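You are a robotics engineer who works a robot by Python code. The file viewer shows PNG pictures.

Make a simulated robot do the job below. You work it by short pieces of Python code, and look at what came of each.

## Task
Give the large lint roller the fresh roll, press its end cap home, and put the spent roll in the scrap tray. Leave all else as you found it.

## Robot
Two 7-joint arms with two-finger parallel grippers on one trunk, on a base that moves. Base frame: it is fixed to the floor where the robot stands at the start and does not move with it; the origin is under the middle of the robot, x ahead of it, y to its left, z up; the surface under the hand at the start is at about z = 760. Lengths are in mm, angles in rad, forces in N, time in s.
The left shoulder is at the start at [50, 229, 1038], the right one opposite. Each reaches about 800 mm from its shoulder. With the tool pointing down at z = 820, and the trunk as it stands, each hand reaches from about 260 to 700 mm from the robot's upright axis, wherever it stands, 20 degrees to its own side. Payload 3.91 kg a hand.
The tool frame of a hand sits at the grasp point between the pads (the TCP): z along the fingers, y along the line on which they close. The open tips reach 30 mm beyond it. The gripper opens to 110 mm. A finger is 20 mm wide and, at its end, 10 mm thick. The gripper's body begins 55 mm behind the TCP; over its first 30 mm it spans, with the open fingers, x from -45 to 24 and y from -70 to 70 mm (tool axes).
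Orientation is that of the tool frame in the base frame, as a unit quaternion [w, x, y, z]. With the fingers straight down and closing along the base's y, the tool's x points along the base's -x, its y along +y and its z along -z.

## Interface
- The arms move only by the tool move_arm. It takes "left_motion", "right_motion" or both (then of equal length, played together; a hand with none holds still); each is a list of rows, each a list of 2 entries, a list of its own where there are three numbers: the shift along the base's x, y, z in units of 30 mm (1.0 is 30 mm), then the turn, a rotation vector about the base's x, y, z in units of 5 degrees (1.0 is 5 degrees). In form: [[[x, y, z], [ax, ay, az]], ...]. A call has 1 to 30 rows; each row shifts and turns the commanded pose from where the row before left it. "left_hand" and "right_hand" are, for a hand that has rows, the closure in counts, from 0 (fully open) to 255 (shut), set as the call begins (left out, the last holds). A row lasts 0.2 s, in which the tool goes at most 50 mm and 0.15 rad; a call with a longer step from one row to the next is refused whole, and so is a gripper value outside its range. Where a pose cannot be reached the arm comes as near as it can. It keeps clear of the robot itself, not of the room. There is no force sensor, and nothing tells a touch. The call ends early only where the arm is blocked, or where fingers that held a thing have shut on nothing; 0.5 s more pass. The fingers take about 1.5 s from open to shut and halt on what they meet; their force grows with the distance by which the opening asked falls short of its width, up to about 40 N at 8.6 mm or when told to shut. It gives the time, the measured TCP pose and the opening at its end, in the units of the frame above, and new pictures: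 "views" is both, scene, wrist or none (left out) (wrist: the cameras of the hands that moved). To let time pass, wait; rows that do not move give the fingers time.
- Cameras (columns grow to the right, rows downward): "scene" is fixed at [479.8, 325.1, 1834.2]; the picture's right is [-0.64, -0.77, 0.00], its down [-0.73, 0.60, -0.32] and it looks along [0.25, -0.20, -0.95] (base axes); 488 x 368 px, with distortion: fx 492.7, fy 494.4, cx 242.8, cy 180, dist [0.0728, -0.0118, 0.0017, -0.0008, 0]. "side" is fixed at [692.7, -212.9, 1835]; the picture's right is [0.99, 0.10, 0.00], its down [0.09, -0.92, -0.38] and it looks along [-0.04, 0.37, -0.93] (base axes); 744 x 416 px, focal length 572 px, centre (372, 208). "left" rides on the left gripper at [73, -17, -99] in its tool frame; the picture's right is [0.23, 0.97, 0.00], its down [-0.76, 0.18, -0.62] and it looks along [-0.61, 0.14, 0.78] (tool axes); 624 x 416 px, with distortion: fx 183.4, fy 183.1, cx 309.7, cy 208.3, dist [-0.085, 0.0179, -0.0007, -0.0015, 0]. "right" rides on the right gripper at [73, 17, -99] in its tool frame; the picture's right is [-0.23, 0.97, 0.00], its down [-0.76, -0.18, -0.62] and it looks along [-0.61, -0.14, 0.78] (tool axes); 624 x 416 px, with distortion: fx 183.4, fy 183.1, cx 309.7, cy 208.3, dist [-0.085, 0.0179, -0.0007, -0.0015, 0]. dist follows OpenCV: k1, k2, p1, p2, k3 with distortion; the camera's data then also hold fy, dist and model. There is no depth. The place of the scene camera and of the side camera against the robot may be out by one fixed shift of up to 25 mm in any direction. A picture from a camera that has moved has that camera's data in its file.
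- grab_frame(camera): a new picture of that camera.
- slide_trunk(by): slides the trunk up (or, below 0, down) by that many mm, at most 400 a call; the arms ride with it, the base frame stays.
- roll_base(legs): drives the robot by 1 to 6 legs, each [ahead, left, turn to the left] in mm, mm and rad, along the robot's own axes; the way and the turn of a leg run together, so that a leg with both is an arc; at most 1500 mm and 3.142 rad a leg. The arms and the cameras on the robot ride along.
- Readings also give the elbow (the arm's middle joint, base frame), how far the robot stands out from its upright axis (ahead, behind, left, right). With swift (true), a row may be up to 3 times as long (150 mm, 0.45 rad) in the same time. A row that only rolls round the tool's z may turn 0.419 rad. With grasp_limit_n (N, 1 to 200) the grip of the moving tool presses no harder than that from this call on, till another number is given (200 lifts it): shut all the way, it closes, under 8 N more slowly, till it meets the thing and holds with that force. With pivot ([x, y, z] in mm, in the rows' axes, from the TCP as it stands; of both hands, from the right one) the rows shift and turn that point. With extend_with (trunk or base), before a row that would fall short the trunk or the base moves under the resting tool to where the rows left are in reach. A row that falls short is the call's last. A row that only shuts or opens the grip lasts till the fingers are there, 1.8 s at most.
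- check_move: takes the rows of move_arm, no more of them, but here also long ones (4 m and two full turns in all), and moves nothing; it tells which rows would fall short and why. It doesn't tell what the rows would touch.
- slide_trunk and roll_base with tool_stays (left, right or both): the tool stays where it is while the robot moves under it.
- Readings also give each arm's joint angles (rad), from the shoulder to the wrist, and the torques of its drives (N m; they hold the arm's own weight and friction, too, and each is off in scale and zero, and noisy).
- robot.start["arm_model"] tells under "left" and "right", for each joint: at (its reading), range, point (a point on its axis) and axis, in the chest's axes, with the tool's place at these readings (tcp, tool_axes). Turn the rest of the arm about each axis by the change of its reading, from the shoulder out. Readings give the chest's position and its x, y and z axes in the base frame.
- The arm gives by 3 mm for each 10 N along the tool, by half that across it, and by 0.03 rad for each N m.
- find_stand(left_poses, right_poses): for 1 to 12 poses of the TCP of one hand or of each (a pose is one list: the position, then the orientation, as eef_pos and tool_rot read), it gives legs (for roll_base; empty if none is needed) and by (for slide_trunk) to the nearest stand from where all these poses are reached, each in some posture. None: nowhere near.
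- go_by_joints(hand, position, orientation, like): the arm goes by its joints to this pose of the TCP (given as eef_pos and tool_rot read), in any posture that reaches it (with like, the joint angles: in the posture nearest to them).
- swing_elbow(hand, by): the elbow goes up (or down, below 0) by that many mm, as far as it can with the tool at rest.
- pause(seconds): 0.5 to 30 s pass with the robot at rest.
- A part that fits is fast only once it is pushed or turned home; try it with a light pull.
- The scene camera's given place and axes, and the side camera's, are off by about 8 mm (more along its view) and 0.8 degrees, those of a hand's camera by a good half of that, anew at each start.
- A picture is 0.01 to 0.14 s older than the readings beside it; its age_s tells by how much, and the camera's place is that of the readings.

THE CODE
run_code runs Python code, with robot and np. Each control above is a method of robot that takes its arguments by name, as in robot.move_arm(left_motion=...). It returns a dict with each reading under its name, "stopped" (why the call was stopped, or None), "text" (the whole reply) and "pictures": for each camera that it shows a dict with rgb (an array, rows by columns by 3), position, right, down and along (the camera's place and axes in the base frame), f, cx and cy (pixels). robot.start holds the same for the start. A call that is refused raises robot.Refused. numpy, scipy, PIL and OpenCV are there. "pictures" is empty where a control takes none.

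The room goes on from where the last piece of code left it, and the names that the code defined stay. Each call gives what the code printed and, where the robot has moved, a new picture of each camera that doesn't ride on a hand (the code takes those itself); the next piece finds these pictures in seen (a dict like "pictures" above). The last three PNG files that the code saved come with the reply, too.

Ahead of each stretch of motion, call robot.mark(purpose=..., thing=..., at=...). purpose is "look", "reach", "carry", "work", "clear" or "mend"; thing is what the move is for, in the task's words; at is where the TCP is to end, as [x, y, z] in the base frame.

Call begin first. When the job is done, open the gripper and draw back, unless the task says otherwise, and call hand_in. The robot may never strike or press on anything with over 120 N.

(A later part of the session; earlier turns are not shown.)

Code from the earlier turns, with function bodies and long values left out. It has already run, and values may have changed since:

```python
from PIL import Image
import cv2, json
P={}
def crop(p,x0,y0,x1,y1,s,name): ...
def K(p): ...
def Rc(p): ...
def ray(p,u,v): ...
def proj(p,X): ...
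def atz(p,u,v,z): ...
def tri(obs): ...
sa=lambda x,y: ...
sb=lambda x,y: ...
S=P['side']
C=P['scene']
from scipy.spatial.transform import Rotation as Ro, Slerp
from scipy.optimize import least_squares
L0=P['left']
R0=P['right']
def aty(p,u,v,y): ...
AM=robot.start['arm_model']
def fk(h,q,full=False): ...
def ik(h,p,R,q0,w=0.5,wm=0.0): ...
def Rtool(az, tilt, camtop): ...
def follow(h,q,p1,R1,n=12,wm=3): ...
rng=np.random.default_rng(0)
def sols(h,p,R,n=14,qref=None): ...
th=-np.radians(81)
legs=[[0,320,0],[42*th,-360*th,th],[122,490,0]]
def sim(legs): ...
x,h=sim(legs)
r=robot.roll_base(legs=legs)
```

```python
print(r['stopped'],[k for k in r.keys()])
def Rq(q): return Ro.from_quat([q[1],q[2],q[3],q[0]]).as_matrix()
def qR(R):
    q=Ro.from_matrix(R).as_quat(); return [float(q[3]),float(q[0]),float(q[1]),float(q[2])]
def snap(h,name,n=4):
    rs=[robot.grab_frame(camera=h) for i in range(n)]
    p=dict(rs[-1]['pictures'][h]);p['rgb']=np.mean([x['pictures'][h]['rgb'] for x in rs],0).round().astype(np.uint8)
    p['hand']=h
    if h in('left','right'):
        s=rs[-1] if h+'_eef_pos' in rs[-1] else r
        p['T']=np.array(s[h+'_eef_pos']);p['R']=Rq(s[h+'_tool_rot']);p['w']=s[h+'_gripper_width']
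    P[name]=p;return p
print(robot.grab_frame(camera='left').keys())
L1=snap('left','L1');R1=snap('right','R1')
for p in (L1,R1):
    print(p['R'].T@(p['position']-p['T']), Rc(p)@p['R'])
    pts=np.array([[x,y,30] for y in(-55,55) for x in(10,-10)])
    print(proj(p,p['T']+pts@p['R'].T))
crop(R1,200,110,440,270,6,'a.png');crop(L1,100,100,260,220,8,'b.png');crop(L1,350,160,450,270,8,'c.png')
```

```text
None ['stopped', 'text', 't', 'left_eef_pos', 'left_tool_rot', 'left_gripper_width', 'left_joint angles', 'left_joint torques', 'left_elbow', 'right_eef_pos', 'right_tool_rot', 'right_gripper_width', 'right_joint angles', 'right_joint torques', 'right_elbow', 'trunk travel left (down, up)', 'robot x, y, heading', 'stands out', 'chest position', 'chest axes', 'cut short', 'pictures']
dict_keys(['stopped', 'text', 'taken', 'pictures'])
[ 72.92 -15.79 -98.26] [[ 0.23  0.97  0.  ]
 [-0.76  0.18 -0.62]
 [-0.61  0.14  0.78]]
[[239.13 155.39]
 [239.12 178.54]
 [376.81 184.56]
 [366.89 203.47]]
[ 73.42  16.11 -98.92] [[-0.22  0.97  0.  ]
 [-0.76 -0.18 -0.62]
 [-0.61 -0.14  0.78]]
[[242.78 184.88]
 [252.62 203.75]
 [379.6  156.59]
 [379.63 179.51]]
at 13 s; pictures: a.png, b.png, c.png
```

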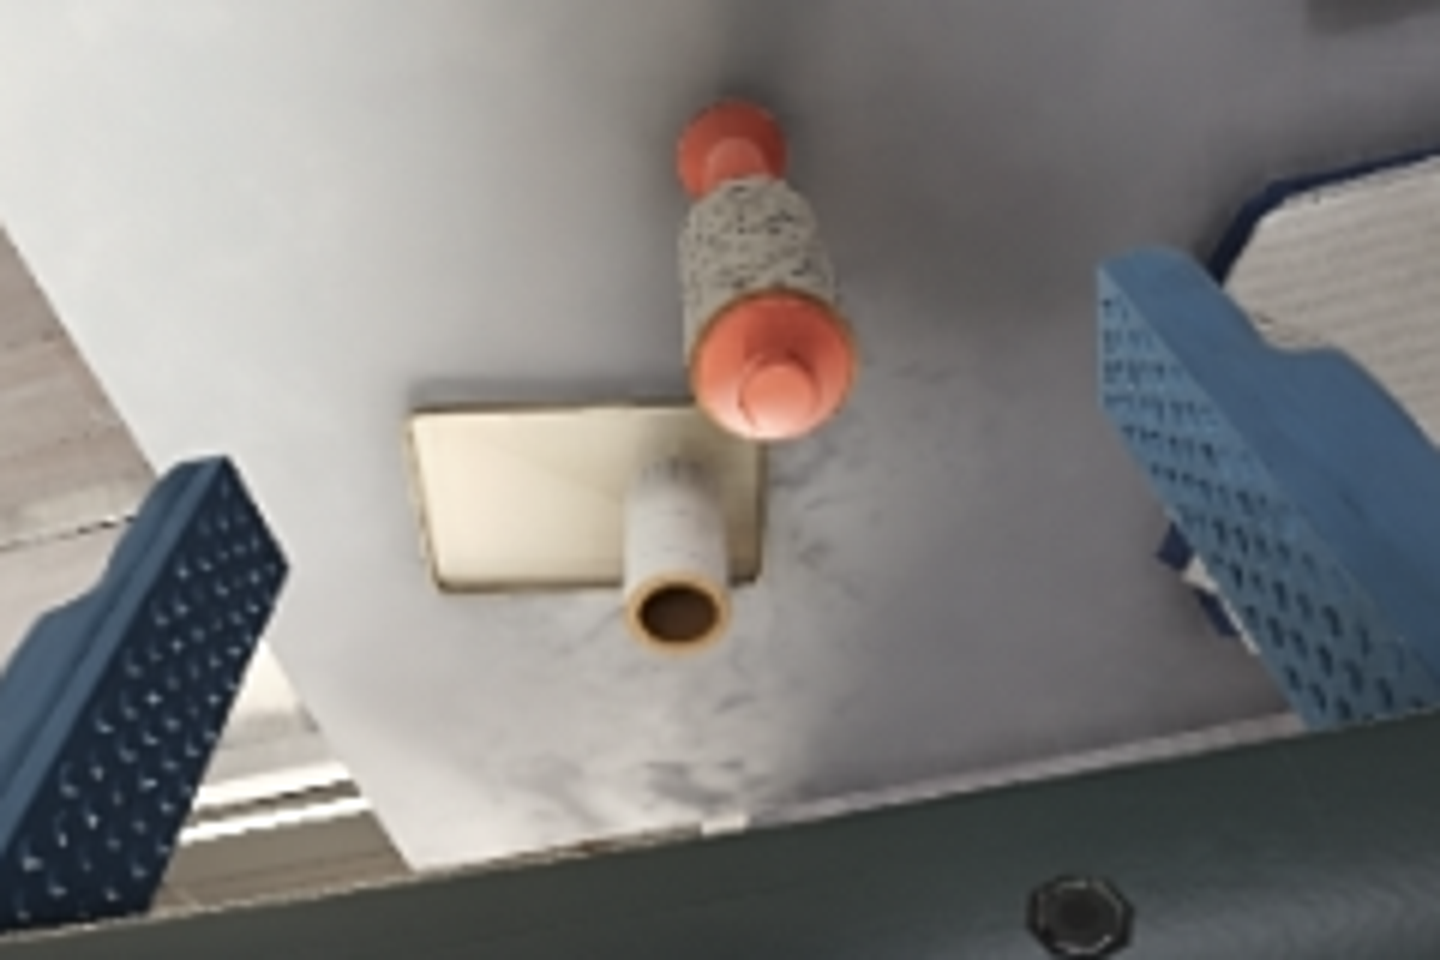

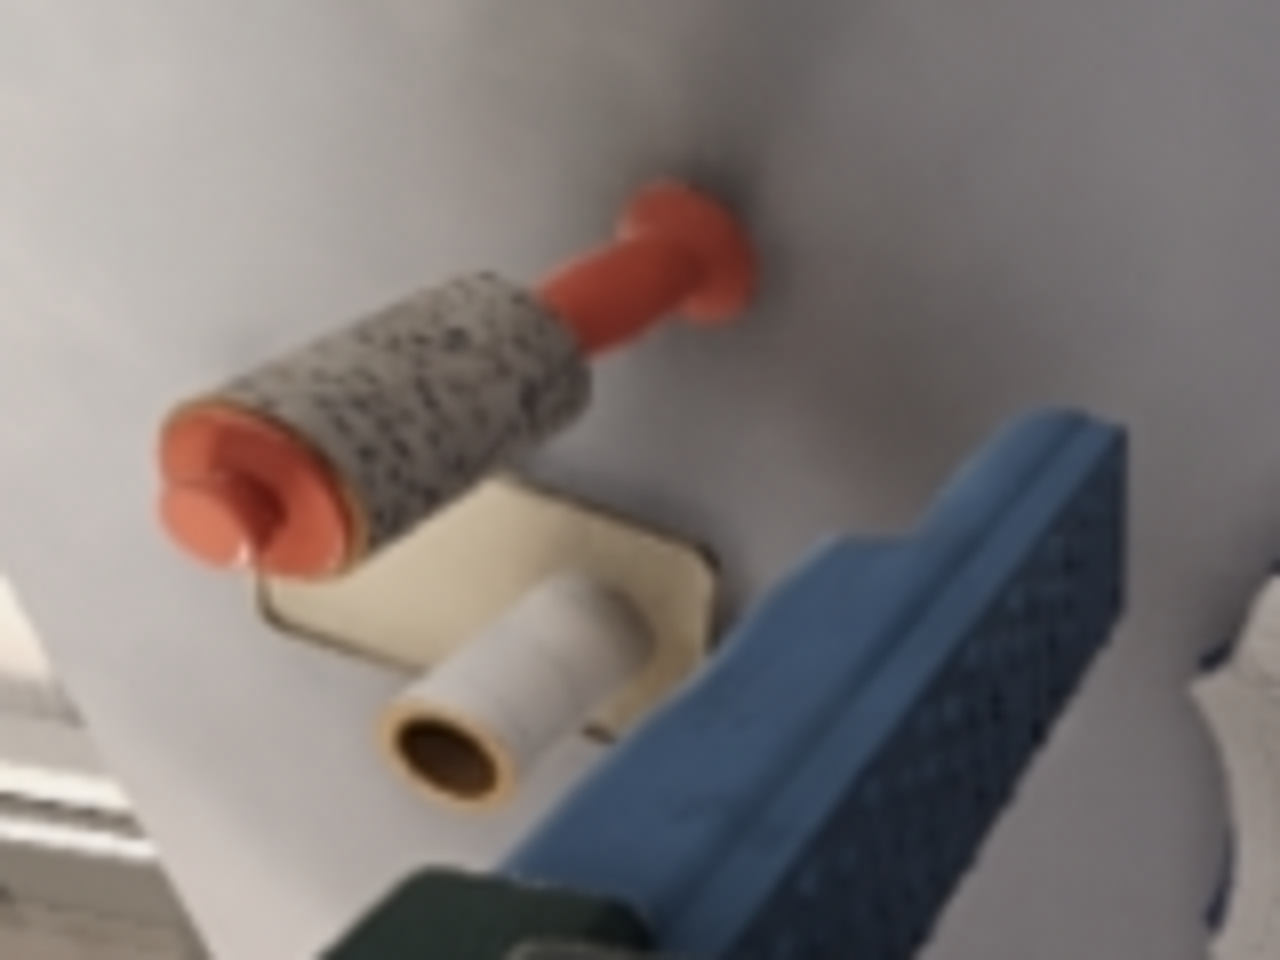

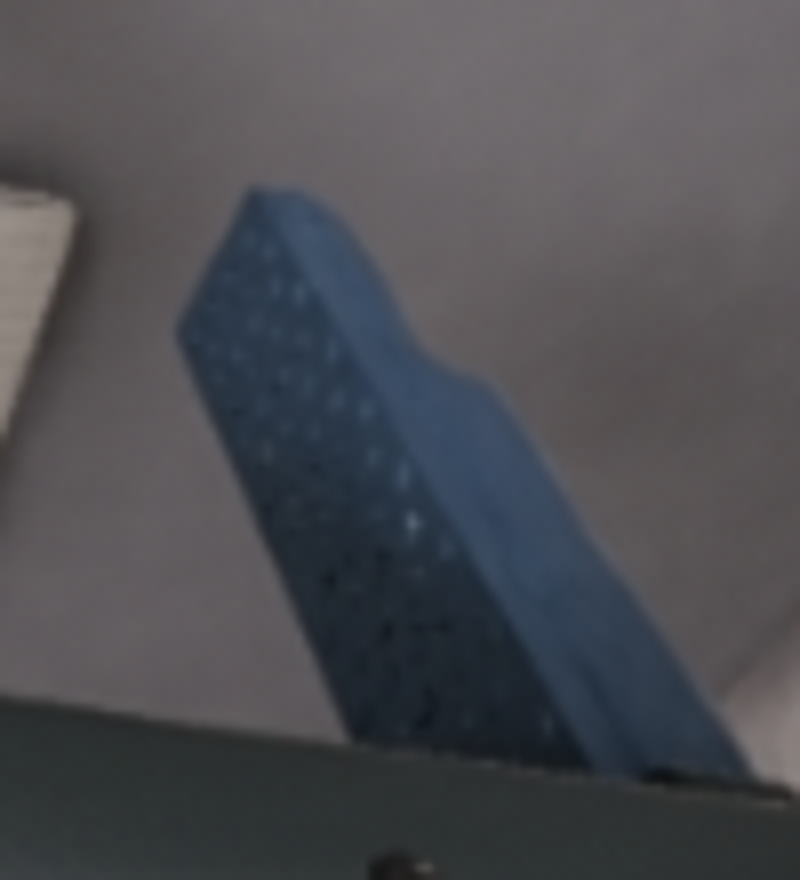

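```python
MOUNT={}
for h,sg in(('left',1),('right',-1)):
    ps=[(P[h],Rq(robot.start[h+'_tool_rot'])),(P[h[0].upper()+'1'],P[h[0].upper()+'1']['R'])]
    MOUNT[h]=np.mean([Rc(p)@R for p,R in ps],0)
np.set_printoptions(precision=4);print(MOUNT)
Mm=np.diag([1,-1,1.]);M0=(MOUNT['left']+np.diag([-1,1,1.])@MOUNT['right']@Mm)/2
U,_,Vt=np.linalg.svd(M0);M0=U@Vt
MOUNT={'left':(np.array([73,-17,-99.]),M0),'right':(np.array([73,17,-99.]),np.diag([-1,1,1.])@M0@Mm)}
np.set_printoptions(precision=2)
def toolpose(p):
    t,M=MOUNT[p['hand']];U,_,Vt=np.linalg.svd(Rc(p).T@M);R=U@Vt
    return np.array(p['position'])-R@t,R
for k in['scene','side','left','right']: P[k]['hand']=k
print(toolpose(L1)[0],L1['T'],toolpose(R1)[0],R1['T'],toolpose(L0)[0],toolpose(R0)[0])
CAL={h:np.zeros(6) for h in['scene','side','left','right']}
def cam(p,cal=None):
    c=(cal or CAL)[p['hand']];R=Rc(p);q=dict(p)
    q['position']=np.array(p['position'])+R.T@c[:3]
    R2=Ro.from_rotvec(c[3:]).as_matrix().T@R;q['right'],q['down'],q['along']=R2
    return q
def toolcam(h):
    t,M=MOUNT[h];q=dict(P[h]);q['position']=t;q['right'],q['down'],q['along']=M;return q
def cp(x0,y0,s): return lambda x,y:(x0+x/s-.5,y0+y/s-.5)
a6=cp(200,110,6);b8=cp(100,100,8);c8=cp(350,160,8);x2=cp(0,0,2);r6=cp(290,130,6);l6=cp(180,120,6)
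FING=[('right',[10,-55,30],a6(225,455)),('right',[-10,-55,30],a6(289,566)),('right',[10,55,30],a6(1098,263)),('right',[-10,55,30],a6(1100,403)),
('left',[10,-55,30],b8(1127,428)),('left',[-10,-55,30],b8(1127,610)),('left',[10,55,30],c8(252,188)),('left',[-10,55,30],c8(177,335))]
OBS={
'knob':[sa(192,252),sb(690,160),(R1,*a6(778,394)),(L1,*b8(203,522))],
'foot':[sa(210,463),sb(639,382),(R1,*a6(731,155)),(L1,*b8(688,252)),(L0,*l6(498,546))],
'fresh':[sa(677,171),sb(499,772),(R1,*a6(677,613)),(L1,*b8(446,757)),(R0,*r6(423,494))],
'corner':[(S,247.5,139.7),(L0,*x2(698,241)),(R0,*x2(1031,61)),(R1,*x2(306,132))],
'corner2':[(C,462,158),(L0,*x2(194,212)),(R0,*x2(474,295))],
'b1':[(C,81,77),(S,643,219),(L1,*x2(677,311)),(R1,*x2(1016,173))],
'b3':[(C,102,161),(S,541,170),(L1,*x2(556,200)),(R1,*x2(860,92))],
}
def BA(verbose=True):
    global CAL,PTS
    hs=list(CAL);ks=list(OBS)
    x0=np.r_[np.concatenate([CAL[h] for h in hs]),np.concatenate([tri([(cam(p),u,v) for p,u,v in OBS[k]])[0] for k in ks])]
    def f(x):
        cal={h:x[6*i:6*i+6] for i,h in enumerate(hs)};res=[]
        for h in hs:
            sg=np.array([3,3,5,.006,.006,.006]) if h in MOUNT else np.array([14,14,18,.012,.012,.012])
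            res+=list(cal[h]/sg)
        for h,X,uv in FING: res+=list((proj(cam(toolcam(h),cal),X)[0]-uv)/.5)
        for i,k in enumerate(ks):
            X=x[24+3*i:27+3*i]
            for p,u,v in OBS[k]: res+=list((proj(cam(p,cal),X)[0]-[u,v])/(1.2 if k[0]=='b' else .5))
        return np.array(res)
    s=least_squares(f,x0,loss='soft_l1',x_scale='jac');x=s.x
    sd=np.sqrt(np.diag(np.linalg.inv(s.jac.T@s.jac)))
    CAL={h:x[6*i:6*i+6] for i,h in enumerate(hs)};PTS={k:x[24+3*i:27+3*i] for i,k in enumerate(ks)}
    for h in hs: print(h,CAL[h][:3],np.degrees(CAL[h][3:]))
    for i,k in enumerate(ks): print(k,PTS[k],sd[24+3*i:27+3*i],np.array([np.linalg.norm(proj(cam(p),PTS[k])[0]-[u,v]) for p,u,v in OBS[k]]))
    print('fing',np.array([proj(cam(toolcam(h)),X)[0]-uv for h,X,uv in FING]).ravel())
BA()
```

```text
{'left': array([[ 0.2262,  0.974 ,  0.0015],
       [-0.7612,  0.1777, -0.6237],
       [-0.6078,  0.14  ,  0.7817]]), 'right': array([[-0.2252,  0.9742,  0.0008],
       [-0.7627, -0.1759, -0.6224],
       [-0.6062, -0.1408,  0.7827]])}
[1048.76  342.23 1197.63] [1047.7  342.3 1198.3] [ 709.36  234.15 1168.41] [ 710.2  233.7 1168.6] [ 339.94  241.72 1196.76] [ 401.1  -107.66 1167.99]
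scene [ 9.39 10.22  0.81] [-0.14  0.11 -0.64]
side [-14.69  -2.75   9.43] [-0.13  0.24  0.29]
left [-1.65  1.46  4.33] [0.15 0.05 0.08]
right [-0.28 -1.11  8.98] [-0.15  0.2   0.31]
knob [735.07 151.2  982.1 ] [0.73 0.99 1.74] [0.2  0.16 0.08 0.2 ]
foot [735.22 150.92 757.11] [1.01 1.14 2.9 ] [0.64 0.3  0.33 0.21 0.33]
fresh [691.41 -26.59 859.42] [0.87 0.91 2.56] [0.34 0.23 0.39 0.12 0.1 ]
corner [359.89 356.6  749.15] [1.81 1.83 2.03] [0.2  0.22 0.13 0.04]
corner2 [ 464.84 -332.36  756.71] [2.28 3.71 5.87] [0.17 0.35 1.16]
b1 [1173.11  239.27  784.46] [4.02 2.27 5.98] [0.62 1.72 1.47 1.11]
b3 [969.98 323.03 785.26] [2.41 2.06 5.33] [2.34 1.66 0.48 1.01]
fing [-0.09 -1.04  0.21  0.39  0.13 -0.39 -0.34  0.88  0.14 -0.43 -0.01  0.82  0.19 -0.57 -0.79  0.54]
at 13 s; pictures: none, as the robot has not moved
```

```python
def circ(c,rad,R=np.eye(3),n=72):
    a=np.linspace(0,2*np.pi,n,endpoint=False);return np.array(c)+rad*(np.outer(np.cos(a),R[:,0])+np.outer(np.sin(a),R[:,1]))
def over(p,curves,box,s,name=None):
    x0,y0,x1,y1=box
    im=np.array(Image.fromarray(p['rgb']).crop(box).resize(((x1-x0)*s,(y1-y0)*s),Image.BICUBIC))
    cols=[(0,255,0),(0,128,255),(255,255,0),(255,0,255),(0,255,255),(0,0,255)]
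    for i,cv in enumerate(curves):
        for u,v in proj(cam(p),cv):
            if abs(u)<3000 and abs(v)<3000: cv2.circle(im,(int(round((u+.5-x0)*s)),int(round((v+.5-y0)*s))),1,cols[i%6],-1)
    if name: Image.fromarray(im).save(name)
    return im
ax=np.array([735.1,151.1])
prof=[(982,10.5),(966,10.5),(966,22),(962,24.5),(862,24.5),(815,13),(770,13),(757,25)]
cv=[circ([*ax,z],rr) for z,rr in prof]+[circ([691.4,-26.6,z],rr) for z,rr in[(859,24.5),(859,18),(759,24.5)]]
over(L1,cv,(110,110,210,210),11,'a.png');over(R1,cv,(280,120,370,225),11,'b.png')
Image.fromarray(np.hstack([over(C,cv,(200,145,245,215),13),over(S,cv,(400,188,450,258),13)])).save('c.png')
```

```text
at 13 s; pictures: a.png, b.png, c.png
```

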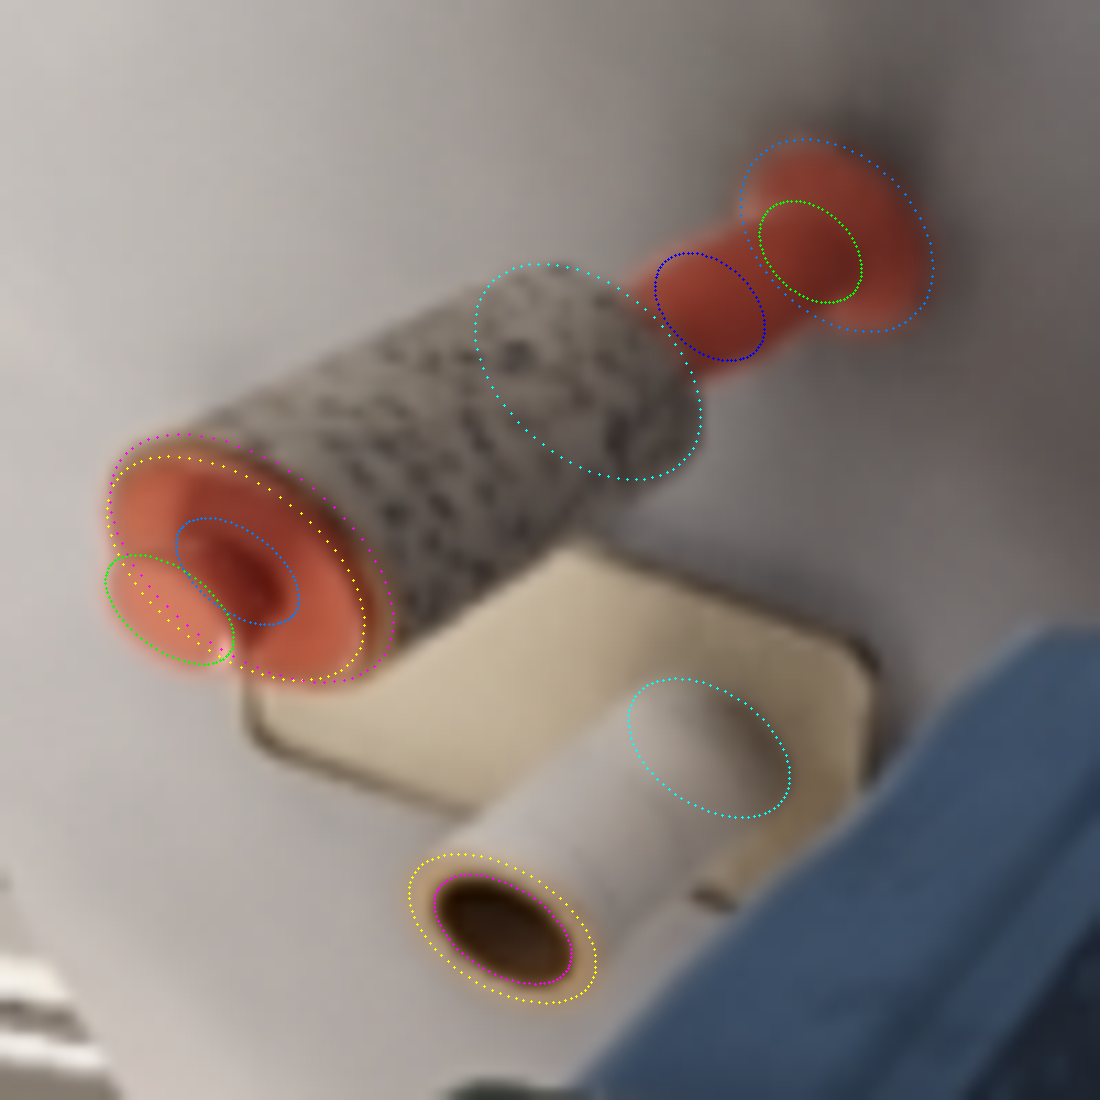

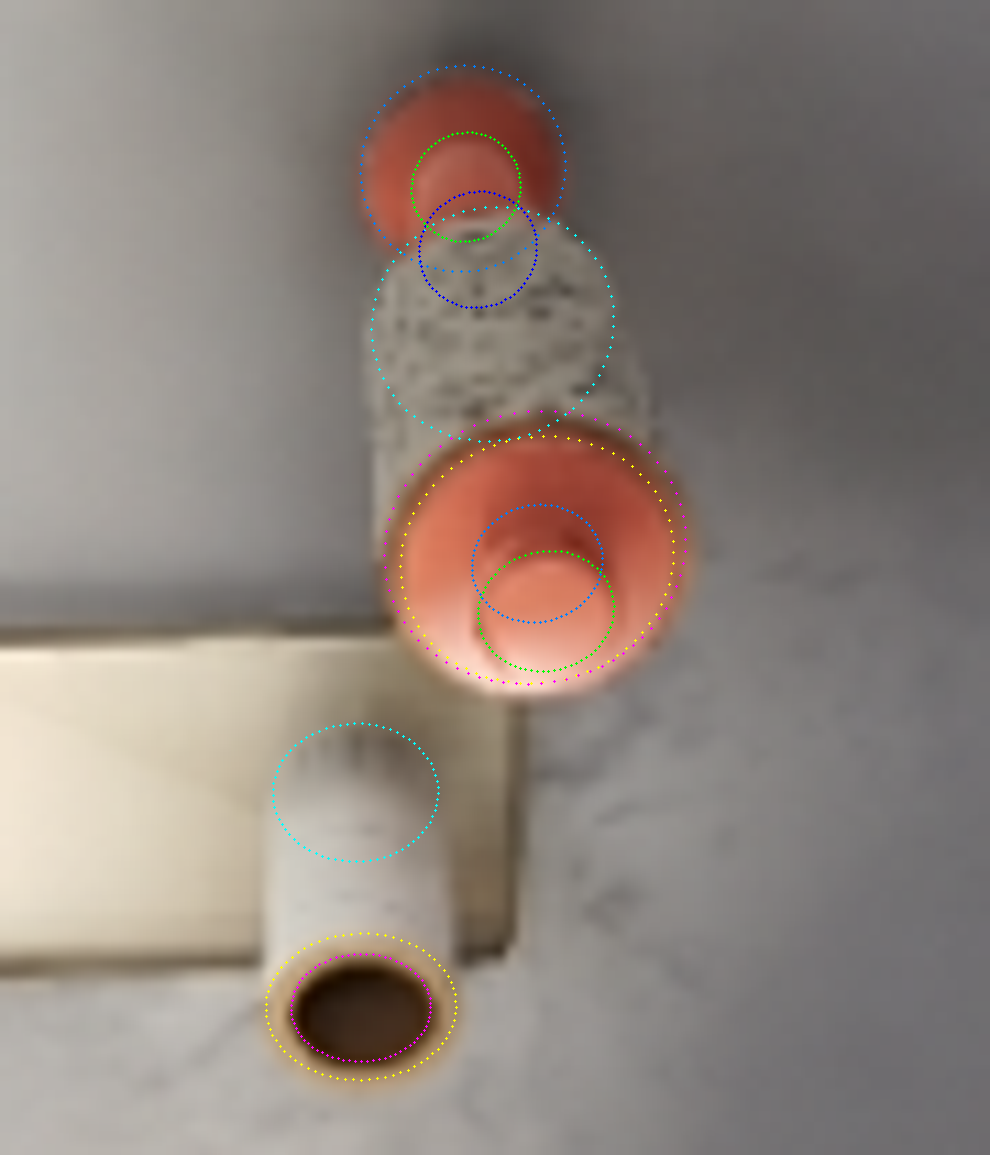

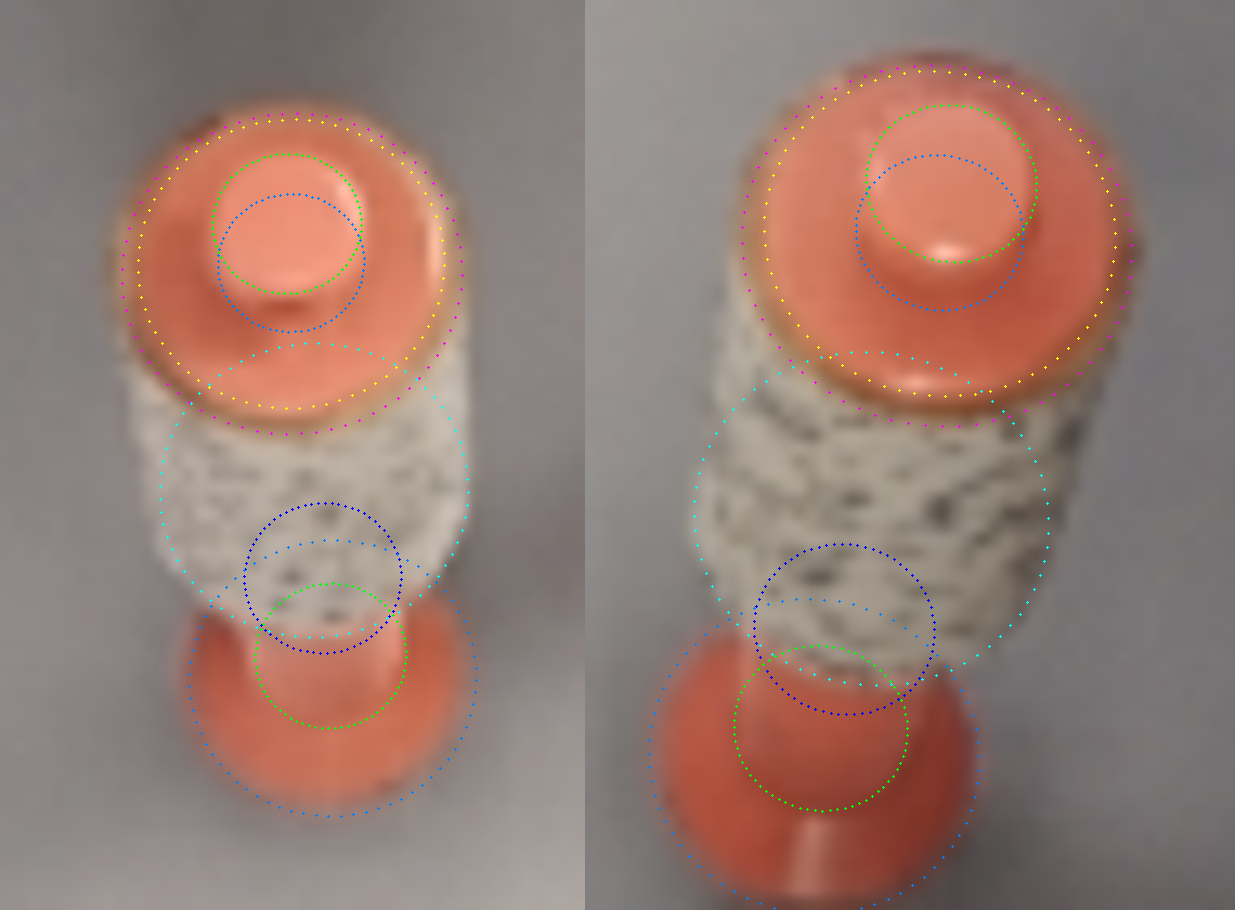

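```python
HD=np.degrees(np.arctan2(r['chest axes'][0][1],r['chest axes'][0][0]));print(HD)
CMD={h:[toolpose(p)[0]*.5+p['T']*.5,p['R']] for h,p in(('left',L1),('right',R1))}
def chest(): 
    U,_,Vt=np.linalg.svd(np.array(r['chest axes']).T);return np.array(r['chest position']),U@Vt
def loc(p,R):
    c,A=chest();return A.T@(np.array(p)-c),A.T@R
def wfk(h,q):
    c,A=chest();T,O,pts=fk(h,q,True);return c+A@T,A@O,[c+A@x for x in pts]
def ease(n): 
    s=np.linspace(0,1,n+1)[1:];return .35*s+.65*(3*s**2-2*s**3)
def line(p0,Ra,p1,R1,n):
    p0=np.array(p0,float);p1=np.array(p1,float);rv=Ro.from_matrix(R1@Ra.T).as_rotvec()
    return [(p0+(p1-p0)*s,Ro.from_rotvec(rv*s).as_matrix()@Ra) for s in ease(n)]
def rows(h,poses):
    p,R=CMD[h];out=[]
    for p1,R1 in poses:
        out.append([((np.array(p1)-p)/30).tolist(),(np.degrees(Ro.from_matrix(R1@R.T).as_rotvec())/5).tolist()]);p,R=np.array(p1),R1
    return out
RL=Rtool(HD-55,15,True);GL=np.array([*ax,812.])-10*RL[:,2];preL=GL-100*RL[:,2]
print(GL,preL)
print(robot.check_move(left_motion=rows('left',line(*CMD['left'],preL,RL,24)))['text'])
ss=sols('left',*loc(preL,RL),n=30)
```

```text
-82.62837289289011
[742.24 157.61 814.59] [813.6  222.71 840.47]
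left hand would fall short: row 22, 23, 24 (row 22: joint 1, 2 at its end (1 is at the shoulder); short by 14.0 mm and 0.07 rad; another posture of the arm reaches the last pose; with extend_with the robot looks for a place from which the rows are in reach)
    [ 0.03 -0.02 -0.29  2.17  0.73 -1.1   2.54] margin 0.35 elbow [  77.  216. -309.]
    [ 0.14  0.26 -0.48  2.17 -2.41  0.89 -0.33] margin 0.35 elbow [ 110.  298. -297.]
    [ 1.11  0.79 -1.61  2.17 -0.13 -0.47 -1.83] margin 0.35 elbow [ 258.  435. -104.]
    [ 1.55  0.69 -2.1   2.17  2.61  0.58  1.96] margin 0.25 elbow [299. 414. -16.]
at 13 s; pictures: scene, side
```

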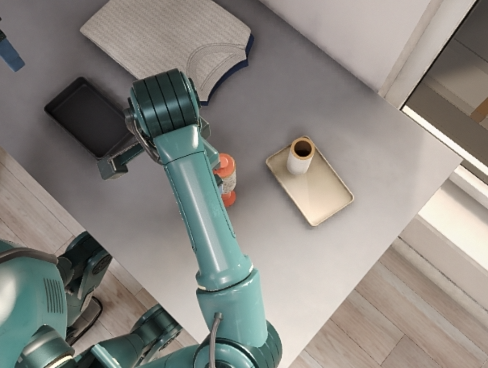

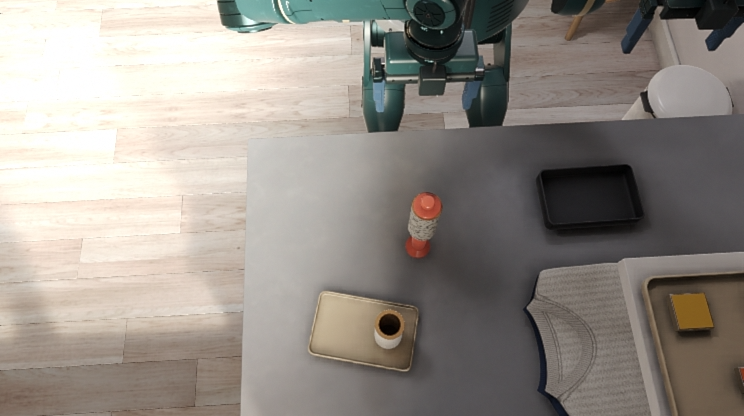

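```python
q0=np.array(r['left_joint angles'])
for tgt in [GL-170*RL[:,2]+[0,0,35],GL-120*RL[:,2]+[0,0,15]]:
  for like in [[1.55,.69,-2.1,2.17,2.61,.58,1.96],[1.2,.79,-1.7,2.17,-.13,-.47,-1.83]]:
    q1,e=ik('left',*loc(tgt,RL),np.array(like),w=.5);print(tgt,q1,round(e,2))
    for s in np.linspace(0,1,9):
        T,O,pts=wfk('left',q0+(q1-q0)*s);print('    ',T.round(0),O[:,2],'elbow',pts[3].round(0),'wrist',pts[5].round(0))
```

```text
[863.55 268.28 893.59] [ 1.75  0.96 -2.19  2.42  2.69  0.51  1.89] 0.0
     [1048.  342. 1198.] [ 0.  0. -1.] elbow [1181.  592. 1286.] wrist [1048.  342. 1388.]
     [1117.  330. 1169.] [-0.23 -0.23 -0.95] elbow [1223.  651. 1251.] wrist [1161.  374. 1348.]
     [1164.  315. 1123.] [-0.42 -0.44 -0.79] elbow [1258.  689. 1196.] wrist [1244.  399. 1273.]
     [1171.  288. 1070.] [-0.56 -0.6  -0.57] elbow [1285.  699. 1132.] wrist [1278.  402. 1178.]
     [1136.  254. 1022.] [-0.65 -0.68 -0.35] elbow [1302.  680. 1073.] wrist [1259.  382. 1089.]
     [1065.  226.  987.] [-0.7  -0.69 -0.19] elbow [1308.  636. 1031.] wrist [1197.  357. 1023.]
     [977. 218. 961.] [-0.73 -0.67 -0.12] elbow [1304.  579. 1014.] wrist [1116.  346.  983.]
     [901. 236. 932.] [-0.74 -0.65 -0.15] elbow [1289.  519. 1024.] wrist [1042.  360.  960.]
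     [864. 268. 894.] [-0.71 -0.65 -0.26] elbow [1265.  469. 1061.] wrist [999. 392. 943.]
[863.55 268.28 893.59] [ 1.29  1.06 -1.69  2.42 -0.03 -0.45 -1.82] 0.0
     [1048.  342. 1198.] [ 0.  0. -1.] elbow [1181.  592. 1286.] wrist [1048.  342. 1388.]
     [1172.  326. 1162.] [ 0.13 -0.2  -0.97] elbow [1221.  640. 1254.] wrist [1147.  363. 1347.]
     [1271.  325. 1105.] [ 0.26 -0.3  -0.92] elbow [1255.  673. 1206.] wrist [1222.  383. 1279.]
     [1325.  315. 1032.] [ 0.34 -0.39 -0.85] elbow [1281.  686. 1150.] wrist [1259.  390. 1194.]
     [1321.  283.  961.] [ 0.35 -0.52 -0.78] elbow [1299.  679. 1093.] wrist [1254.  382. 1108.]
     [1257.  234.  909.] [ 0.25 -0.7  -0.67] elbow [1307.  651. 1043.] wrist [1210.  367. 1037.]
     [1141.  197.  886.] [ 0.   -0.85 -0.53] elbow [1306.  607. 1006.] wrist [1140.  357.  988.]
     [997. 202. 888.] [-0.35 -0.86 -0.38] elbow [1296.  554.  988.] wrist [1064.  365.  959.]
     [864. 268. 894.] [-0.71 -0.65 -0.26] elbow [1276.  498.  989.] wrist [999. 392. 943.]
[827.87 235.73 860.65] [ 1.61  0.77 -2.13  2.25  2.65  0.57  1.94] 0.0
     [1048.  342. 1198.] [ 0.  0. -1.] elbow [1181.  592. 1286.] wrist [1048.  342. 1388.]
     [1123.  324. 1169.] [-0.26 -0.24 -0.94] elbow [1228.  648. 1245.] wrist [1172.  371. 1346.]
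     [1175.  302. 1121.] [-0.45 -0.47 -0.76] elbow [1266.  681. 1184.] wrist [1261.  392. 1265.]
     [1185.  268. 1062.] [-0.57 -0.63 -0.53] elbow [1293.  685. 1115.] wrist [1294.  388. 1161.]
     [1147.  226. 1006.] [-0.64 -0.7  -0.31] elbow [1306.  658. 1052.] wrist [1269.  360. 1065.]
     [1067.  191.  965.] [-0.68 -0.72 -0.16] elbow [1306.  606. 1008.] wrist [1195.  327.  996.]
     [965. 180. 934.] [-0.71 -0.69 -0.11] elbow [1292.  541.  990.] wrist [1100.  312.  955.]
     [875. 200. 902.] [-0.73 -0.66 -0.15] elbow [1266.  475. 1001.] wrist [1015.  326.  930.]
     [828. 236. 861.] [-0.71 -0.65 -0.26] elbow [1229.  419. 1038.] wrist [964. 359. 910.]
[827.87 235.73 860.65] [ 1.2   0.86 -1.67  2.25 -0.11 -0.48 -1.79] 0.0
     [1048.  342. 1198.] [ 0.  0. -1.] elbow [1181.  592. 1286.] wrist [1048.  342. 1388.]
     [1180.  323. 1161.] [ 0.11 -0.2  -0.97] elbow [1226.  638. 1248.] wrist [1159.  362. 1346.]
     [1285.  320. 1096.] [ 0.23 -0.3  -0.92] elbow [1263.  667. 1194.] wrist [1241.  378. 1272.]
     [1340.  308. 1013.] [ 0.32 -0.38 -0.87] elbow [1290.  676. 1131.] wrist [1280.  379. 1178.]
     [1334.  270.  931.] [ 0.33 -0.49 -0.8 ] elbow [1305.  662. 1068.] wrist [1270.  364. 1083.]
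     [1263.  214.  873.] [ 0.25 -0.67 -0.7 ] elbow [1307.  627. 1013.] wrist [1216.  341. 1006.]
     [1136.  168.  849.] [ 0.02 -0.83 -0.56] elbow [1297.  576.  974.] wrist [1133.  325.  955.]
     [977. 168. 852.] [-0.34 -0.86 -0.39] elbow [1276.  516.  955.] wrist [1042.  330.  926.]
     [828. 236. 861.] [-0.71 -0.65 -0.26] elbow [1244.  456.  958.] wrist [963. 359. 910.]
at 13 s; pictures: none, as the robot has not moved
```

```python
tgt=GL-120*RL[:,2]+[0,0,15]
robot.mark(purpose='reach',thing='large lint roller (handle)',at=GL.round(1).tolist())
r=robot.go_by_joints(hand='left',position=tgt.tolist(),orientation=qR(RL),like=[1.61,.77,-2.13,2.25,2.65,.57,1.94]);print(r['text'])
CMD['left']=[tgt,RL]
L2=snap('left','L2');print(toolpose(L2)[0],tgt)
over(L2,cv,(150,0,480,260),4,'a.png');
```

```text
t: 17.6
left_eef_pos: [828.3, 235.6, 861.6]
left_tool_rot: [-0.568, -0.288, 0.739, -0.219]
left_gripper_width: 110.1
left_joint angles: [1.58, 0.787, -2.079, 2.257, 2.688, 0.555, 1.887]
left_joint torques: [10.33, -0.52, 5.5, 1.71, -0.48, 0.41, -0.08]
left_elbow: [1232.3, 424.9, 1027.7]
right_eef_pos: [710.2, 233.4, 1168.6]
right_tool_rot: [-0.001, 0.662, 0.75, 0.0]
right_gripper_width: 110.1
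right_joint angles: [2.253, 0.431, -1.482, 1.395, -0.976, 2.012, -2.011]
right_joint torques: [11.64, -0.46, 4.73, -2.34, 0.02, 0.05, -0.01]
right_elbow: [461.6, 333.6, 1221.4]
trunk travel left (down, up): [-258.0, 245.0]
robot x, y, heading: [765.4, 643.3, -1.439]
stands out: [488.0, 295.0, 505.0, 405.0]
chest position: [763.3, 646.6, 1036.6]
chest axes: [[0.1282, -0.9917, 0.0], [0.9917, 0.1282, 0.0], [0.0, 0.0, 1.0]]
[828.24 234.69 861.31] [827.87 235.73 860.65]
at 18 s; pictures: scene, side, a.png
```

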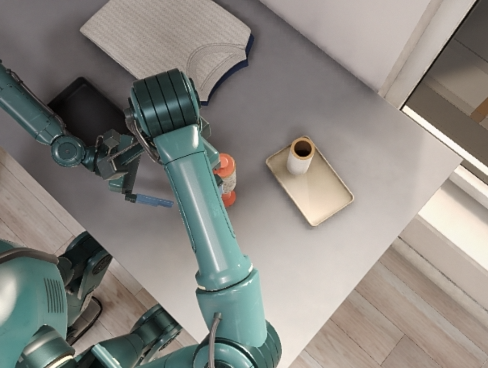

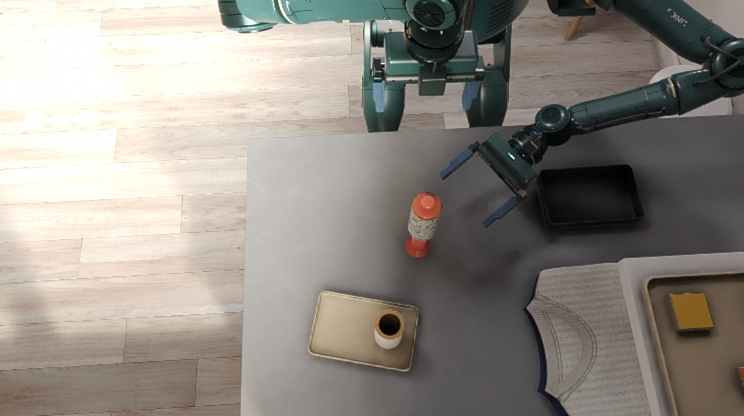

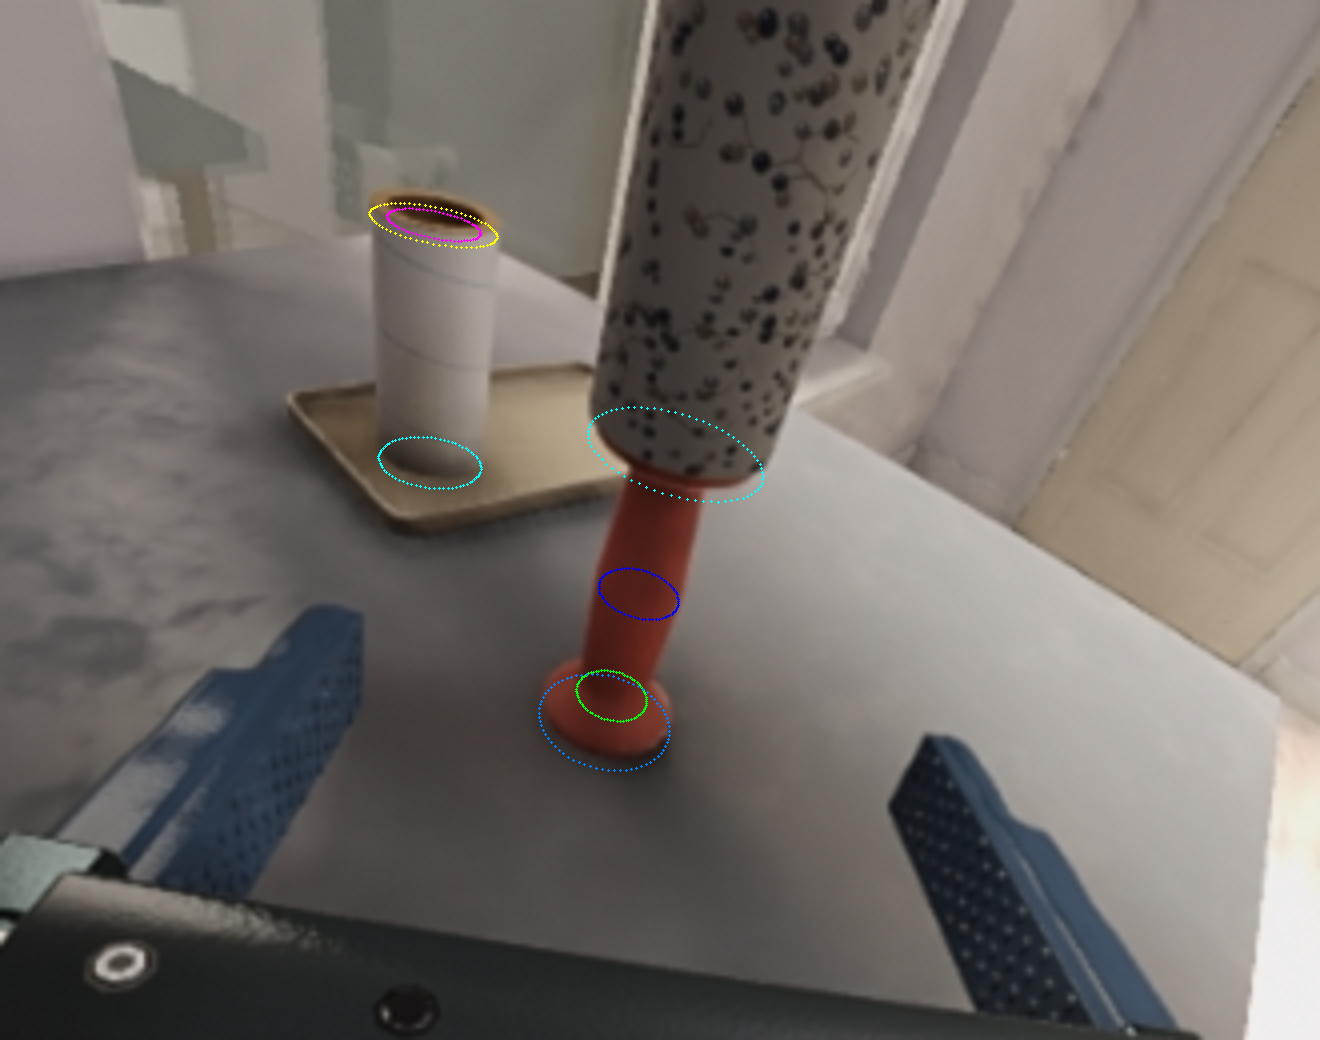

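```python
d4=cp(150,0,4)
OBS['foot'].append((L2,*d4(607,706)));OBS['fresh'].append((L2,*d4(436,211)));OBS['corner'].append((L2,*d4(1279,698)))
BA()
ax=PTS['foot'][:2]*.5+PTS['knob'][:2]*.5
def model(ax,zk,zf,fr):
    prof=[(zk,10.5),(zk-16,22.5),(zk-20,25.3),(zk-120,25.3),(820,15),(775,13),(zf,24.5)]
    return [circ([*ax,z],rr) for z,rr in prof]+[circ([*fr[:2],fr[2]+z],rr) for z,rr in[(0,25.3),(0,18),(-100,25.3)]]
cv=model(ax,PTS['knob'][2],PTS['foot'][2],PTS['fresh'])
over(L2,cv,(210,30,380,200),7,'a.png');over(L1,cv,(110,110,210,210),9,'b.png');over(R1,cv,(280,120,370,225),9,'c.png');
```

```text
scene [ 7.52 11.98  1.76] [ 0.02  0.22 -0.52]
side [-16.07  -4.87  10.51] [-0.22  0.34  0.34]
left [-1.01  0.75  4.59] [-0.16 -0.23  0.1 ]
right [-0.43 -1.52  8.68] [-0.38  0.24  0.4 ]
knob [734.93 151.16 984.09] [0.77 0.96 1.38] [0.28 0.19 0.15 0.28]
foot [735.24 150.06 761.81] [0.83 0.83 1.22] [0.78 0.4  0.22 0.33 0.6  0.2 ]
fresh [691.16 -26.45 862.27] [0.79 0.89 0.8 ] [0.34 0.32 0.43 0.25 0.12 0.16]
corner [362.41 354.41 754.06] [1.22 1.35 1.62] [0.25 0.13 0.88 0.73 1.49]
corner2 [ 464.58 -329.71  762.32] [2.07 3.59 4.66] [0.21 0.27 1.05]
b1 [1171.34  237.57  788.07] [3.72 1.98 5.63] [0.82 1.53 1.39 0.88]
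b3 [969.51 321.19 788.09] [2.38 1.72 5.56] [2.31 1.79 0.59 1.24]
fing [ 0.03 -1.12  0.35  0.23  0.03 -0.57 -0.45  0.62 -0.02 -0.49 -0.03  0.75  0.56 -0.8  -0.45  0.35]
at 18 s; pictures: a.png, b.png, c.png
```

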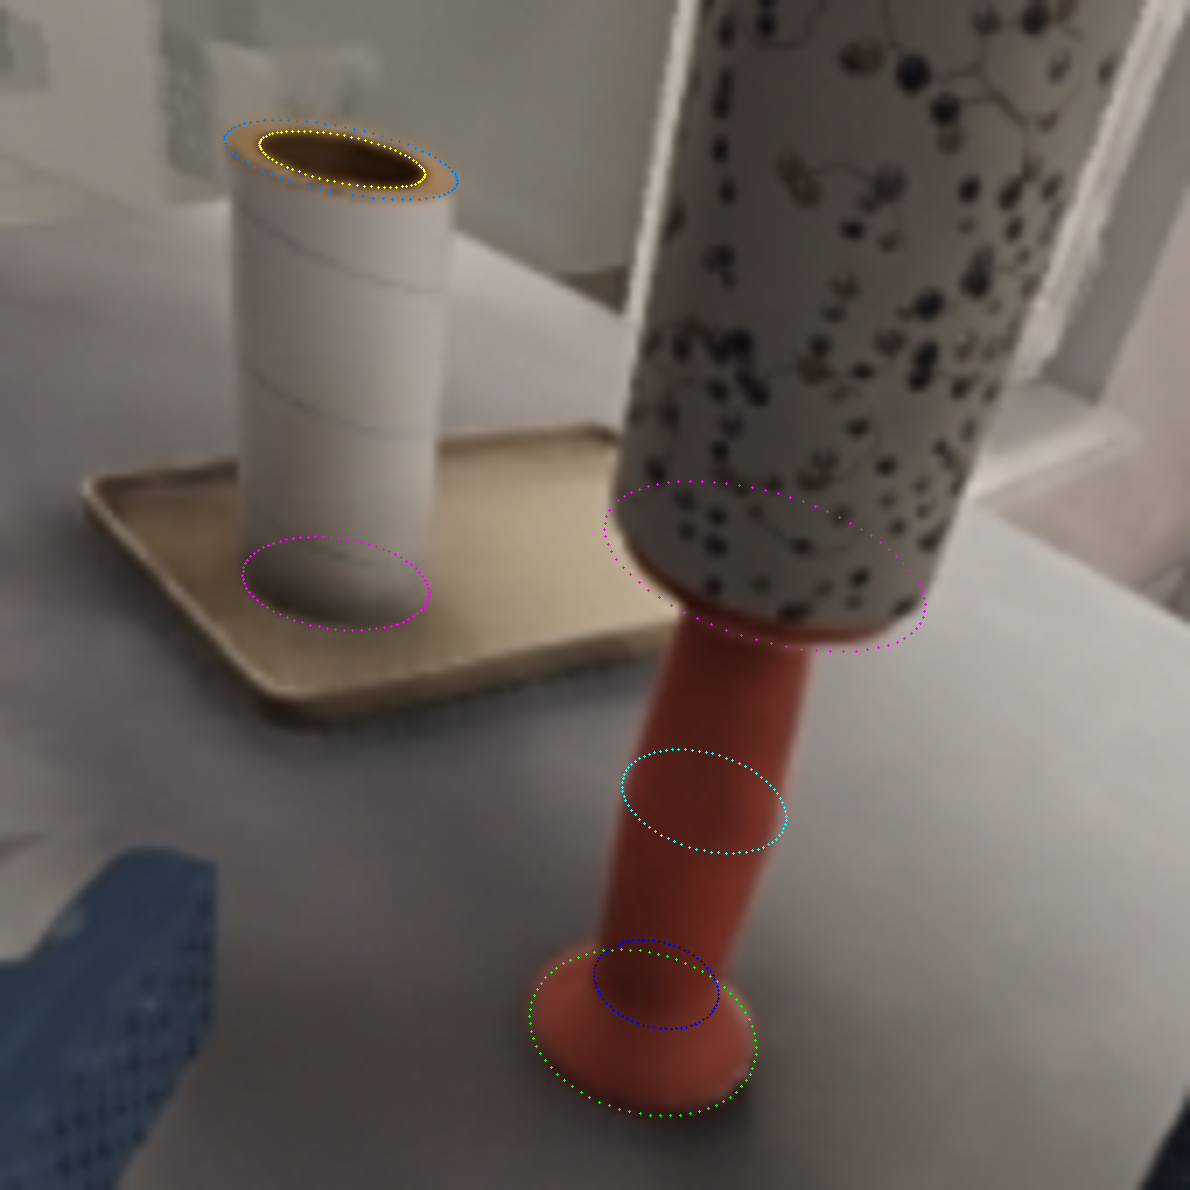

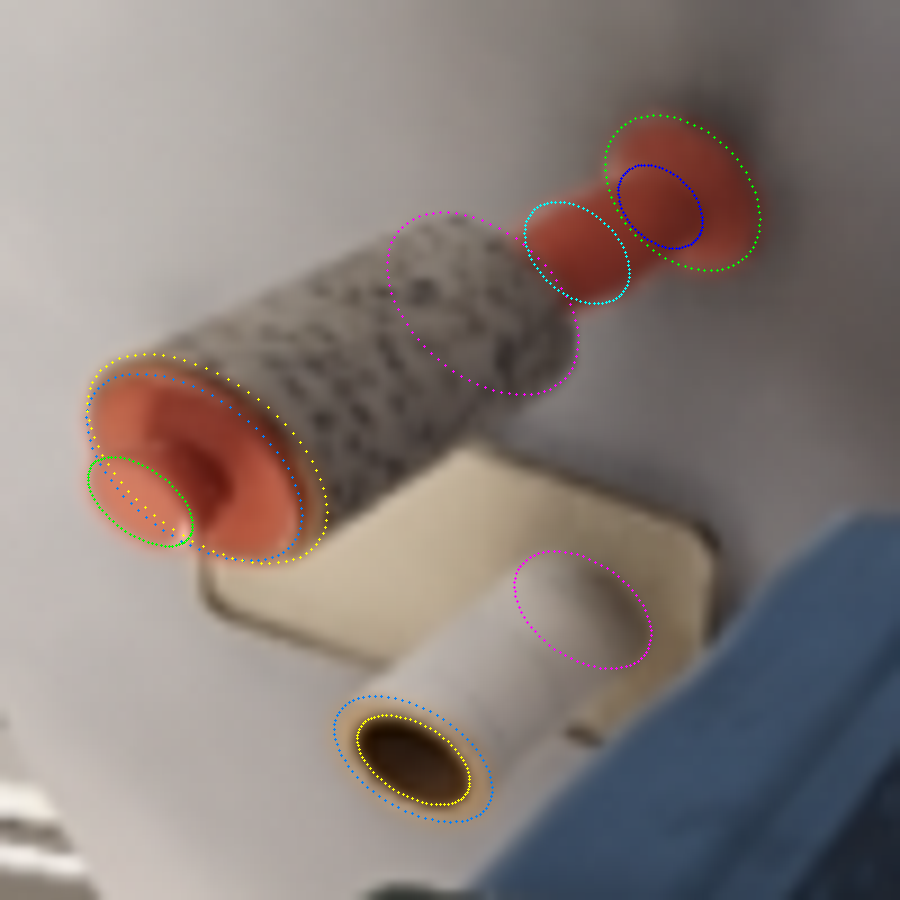

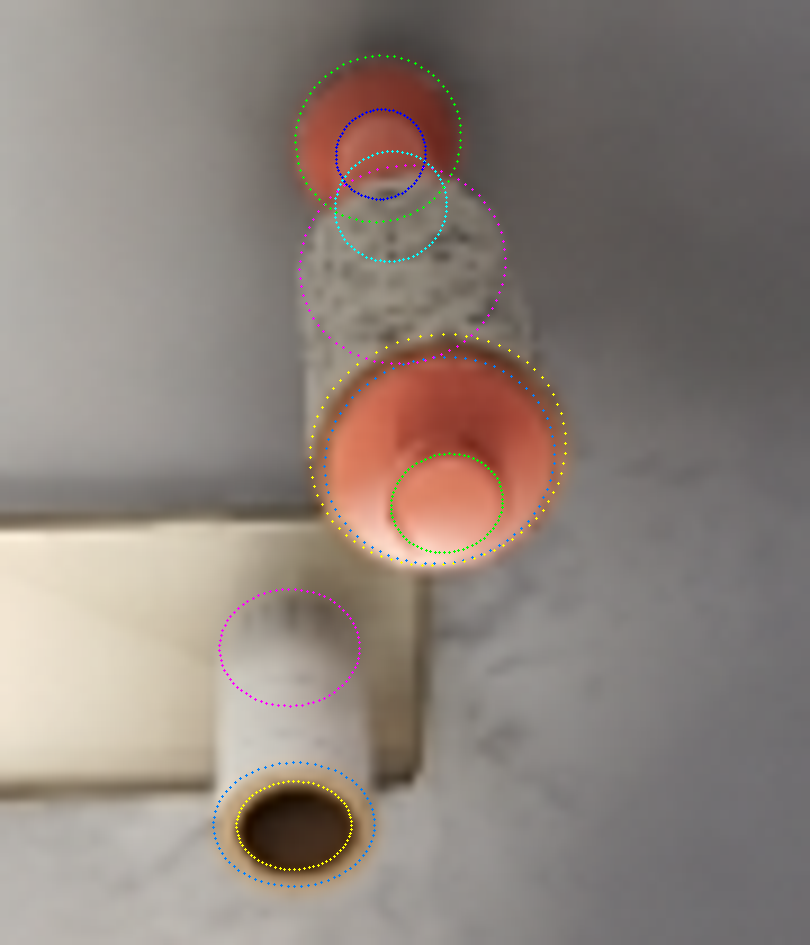

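```python
def cnt(w): return int(round(255*(1-w/110)))
def go(left=None,right=None,lw=None,rw=None,show=True,**kw):
    global r
    a={}
    if left is not None: a['left_motion']=rows('left',left)
    if right is not None: a['right_motion']=rows('right',right)
    if lw is not None: a['left_hand']=cnt(lw)
    if rw is not None: a['right_hand']=cnt(rw)
    r=robot.move_arm(**a,**kw)
    for h,ps in(('left',left),('right',right)):
        if ps is not None: CMD[h]=[np.array(ps[-1][0],float),ps[-1][1]]
    rep();return r
def rep():
    print('t',r['t'],'stopped',r['stopped'],'chest',r['chest position'],{k:r[k] for k in r if k not in robot.start and k!='pictures'})
    for h in('left','right'):
        p=np.array(r[h+'_eef_pos']);e=np.degrees(Ro.from_matrix(Rq(r[h+'_tool_rot'])@CMD[h][1].T).as_rotvec())
        print(' ',h,p,'err',p-CMD[h][0],'rot',e,'w',r[h+'_gripper_width'],'q',r[h+'_joint angles'],'tq',r[h+'_joint torques'])
def hold(h,n=1): return [(CMD[h][0].copy(),CMD[h][1])]*n
RC=Rtool(HD,90,False);RR=Rtool(HD,70,False)
GL=np.array([735.0,150.5,817.])-10*RL[:,2]
pl=line(*CMD['left'],GL,RL,9);pr=line(*CMD['right'],[735,151,1035],RC,9)
print(robot.check_move(left_motion=rows('left',pl),right_motion=rows('right',pr))['text'])
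tst=[([735,151,1000],RC),([735,151,1060],RC),([640,230,1000],RC),([640,230,810],RC),([735,151,1020],RR),([735,151,950],RR),([735,151,1080],RR),([640,150,1000],RR),([640,150,845],RR),([691,-26,920],RR),([691,-26,845],RR),([691,-26,950],RR),([735,151,1080],RR)]
print(robot.check_move(right_motion=rows('right',tst))['text'])
```

```text
every row is in reach
every row is in reach
at 18 s; pictures: scene, side
```

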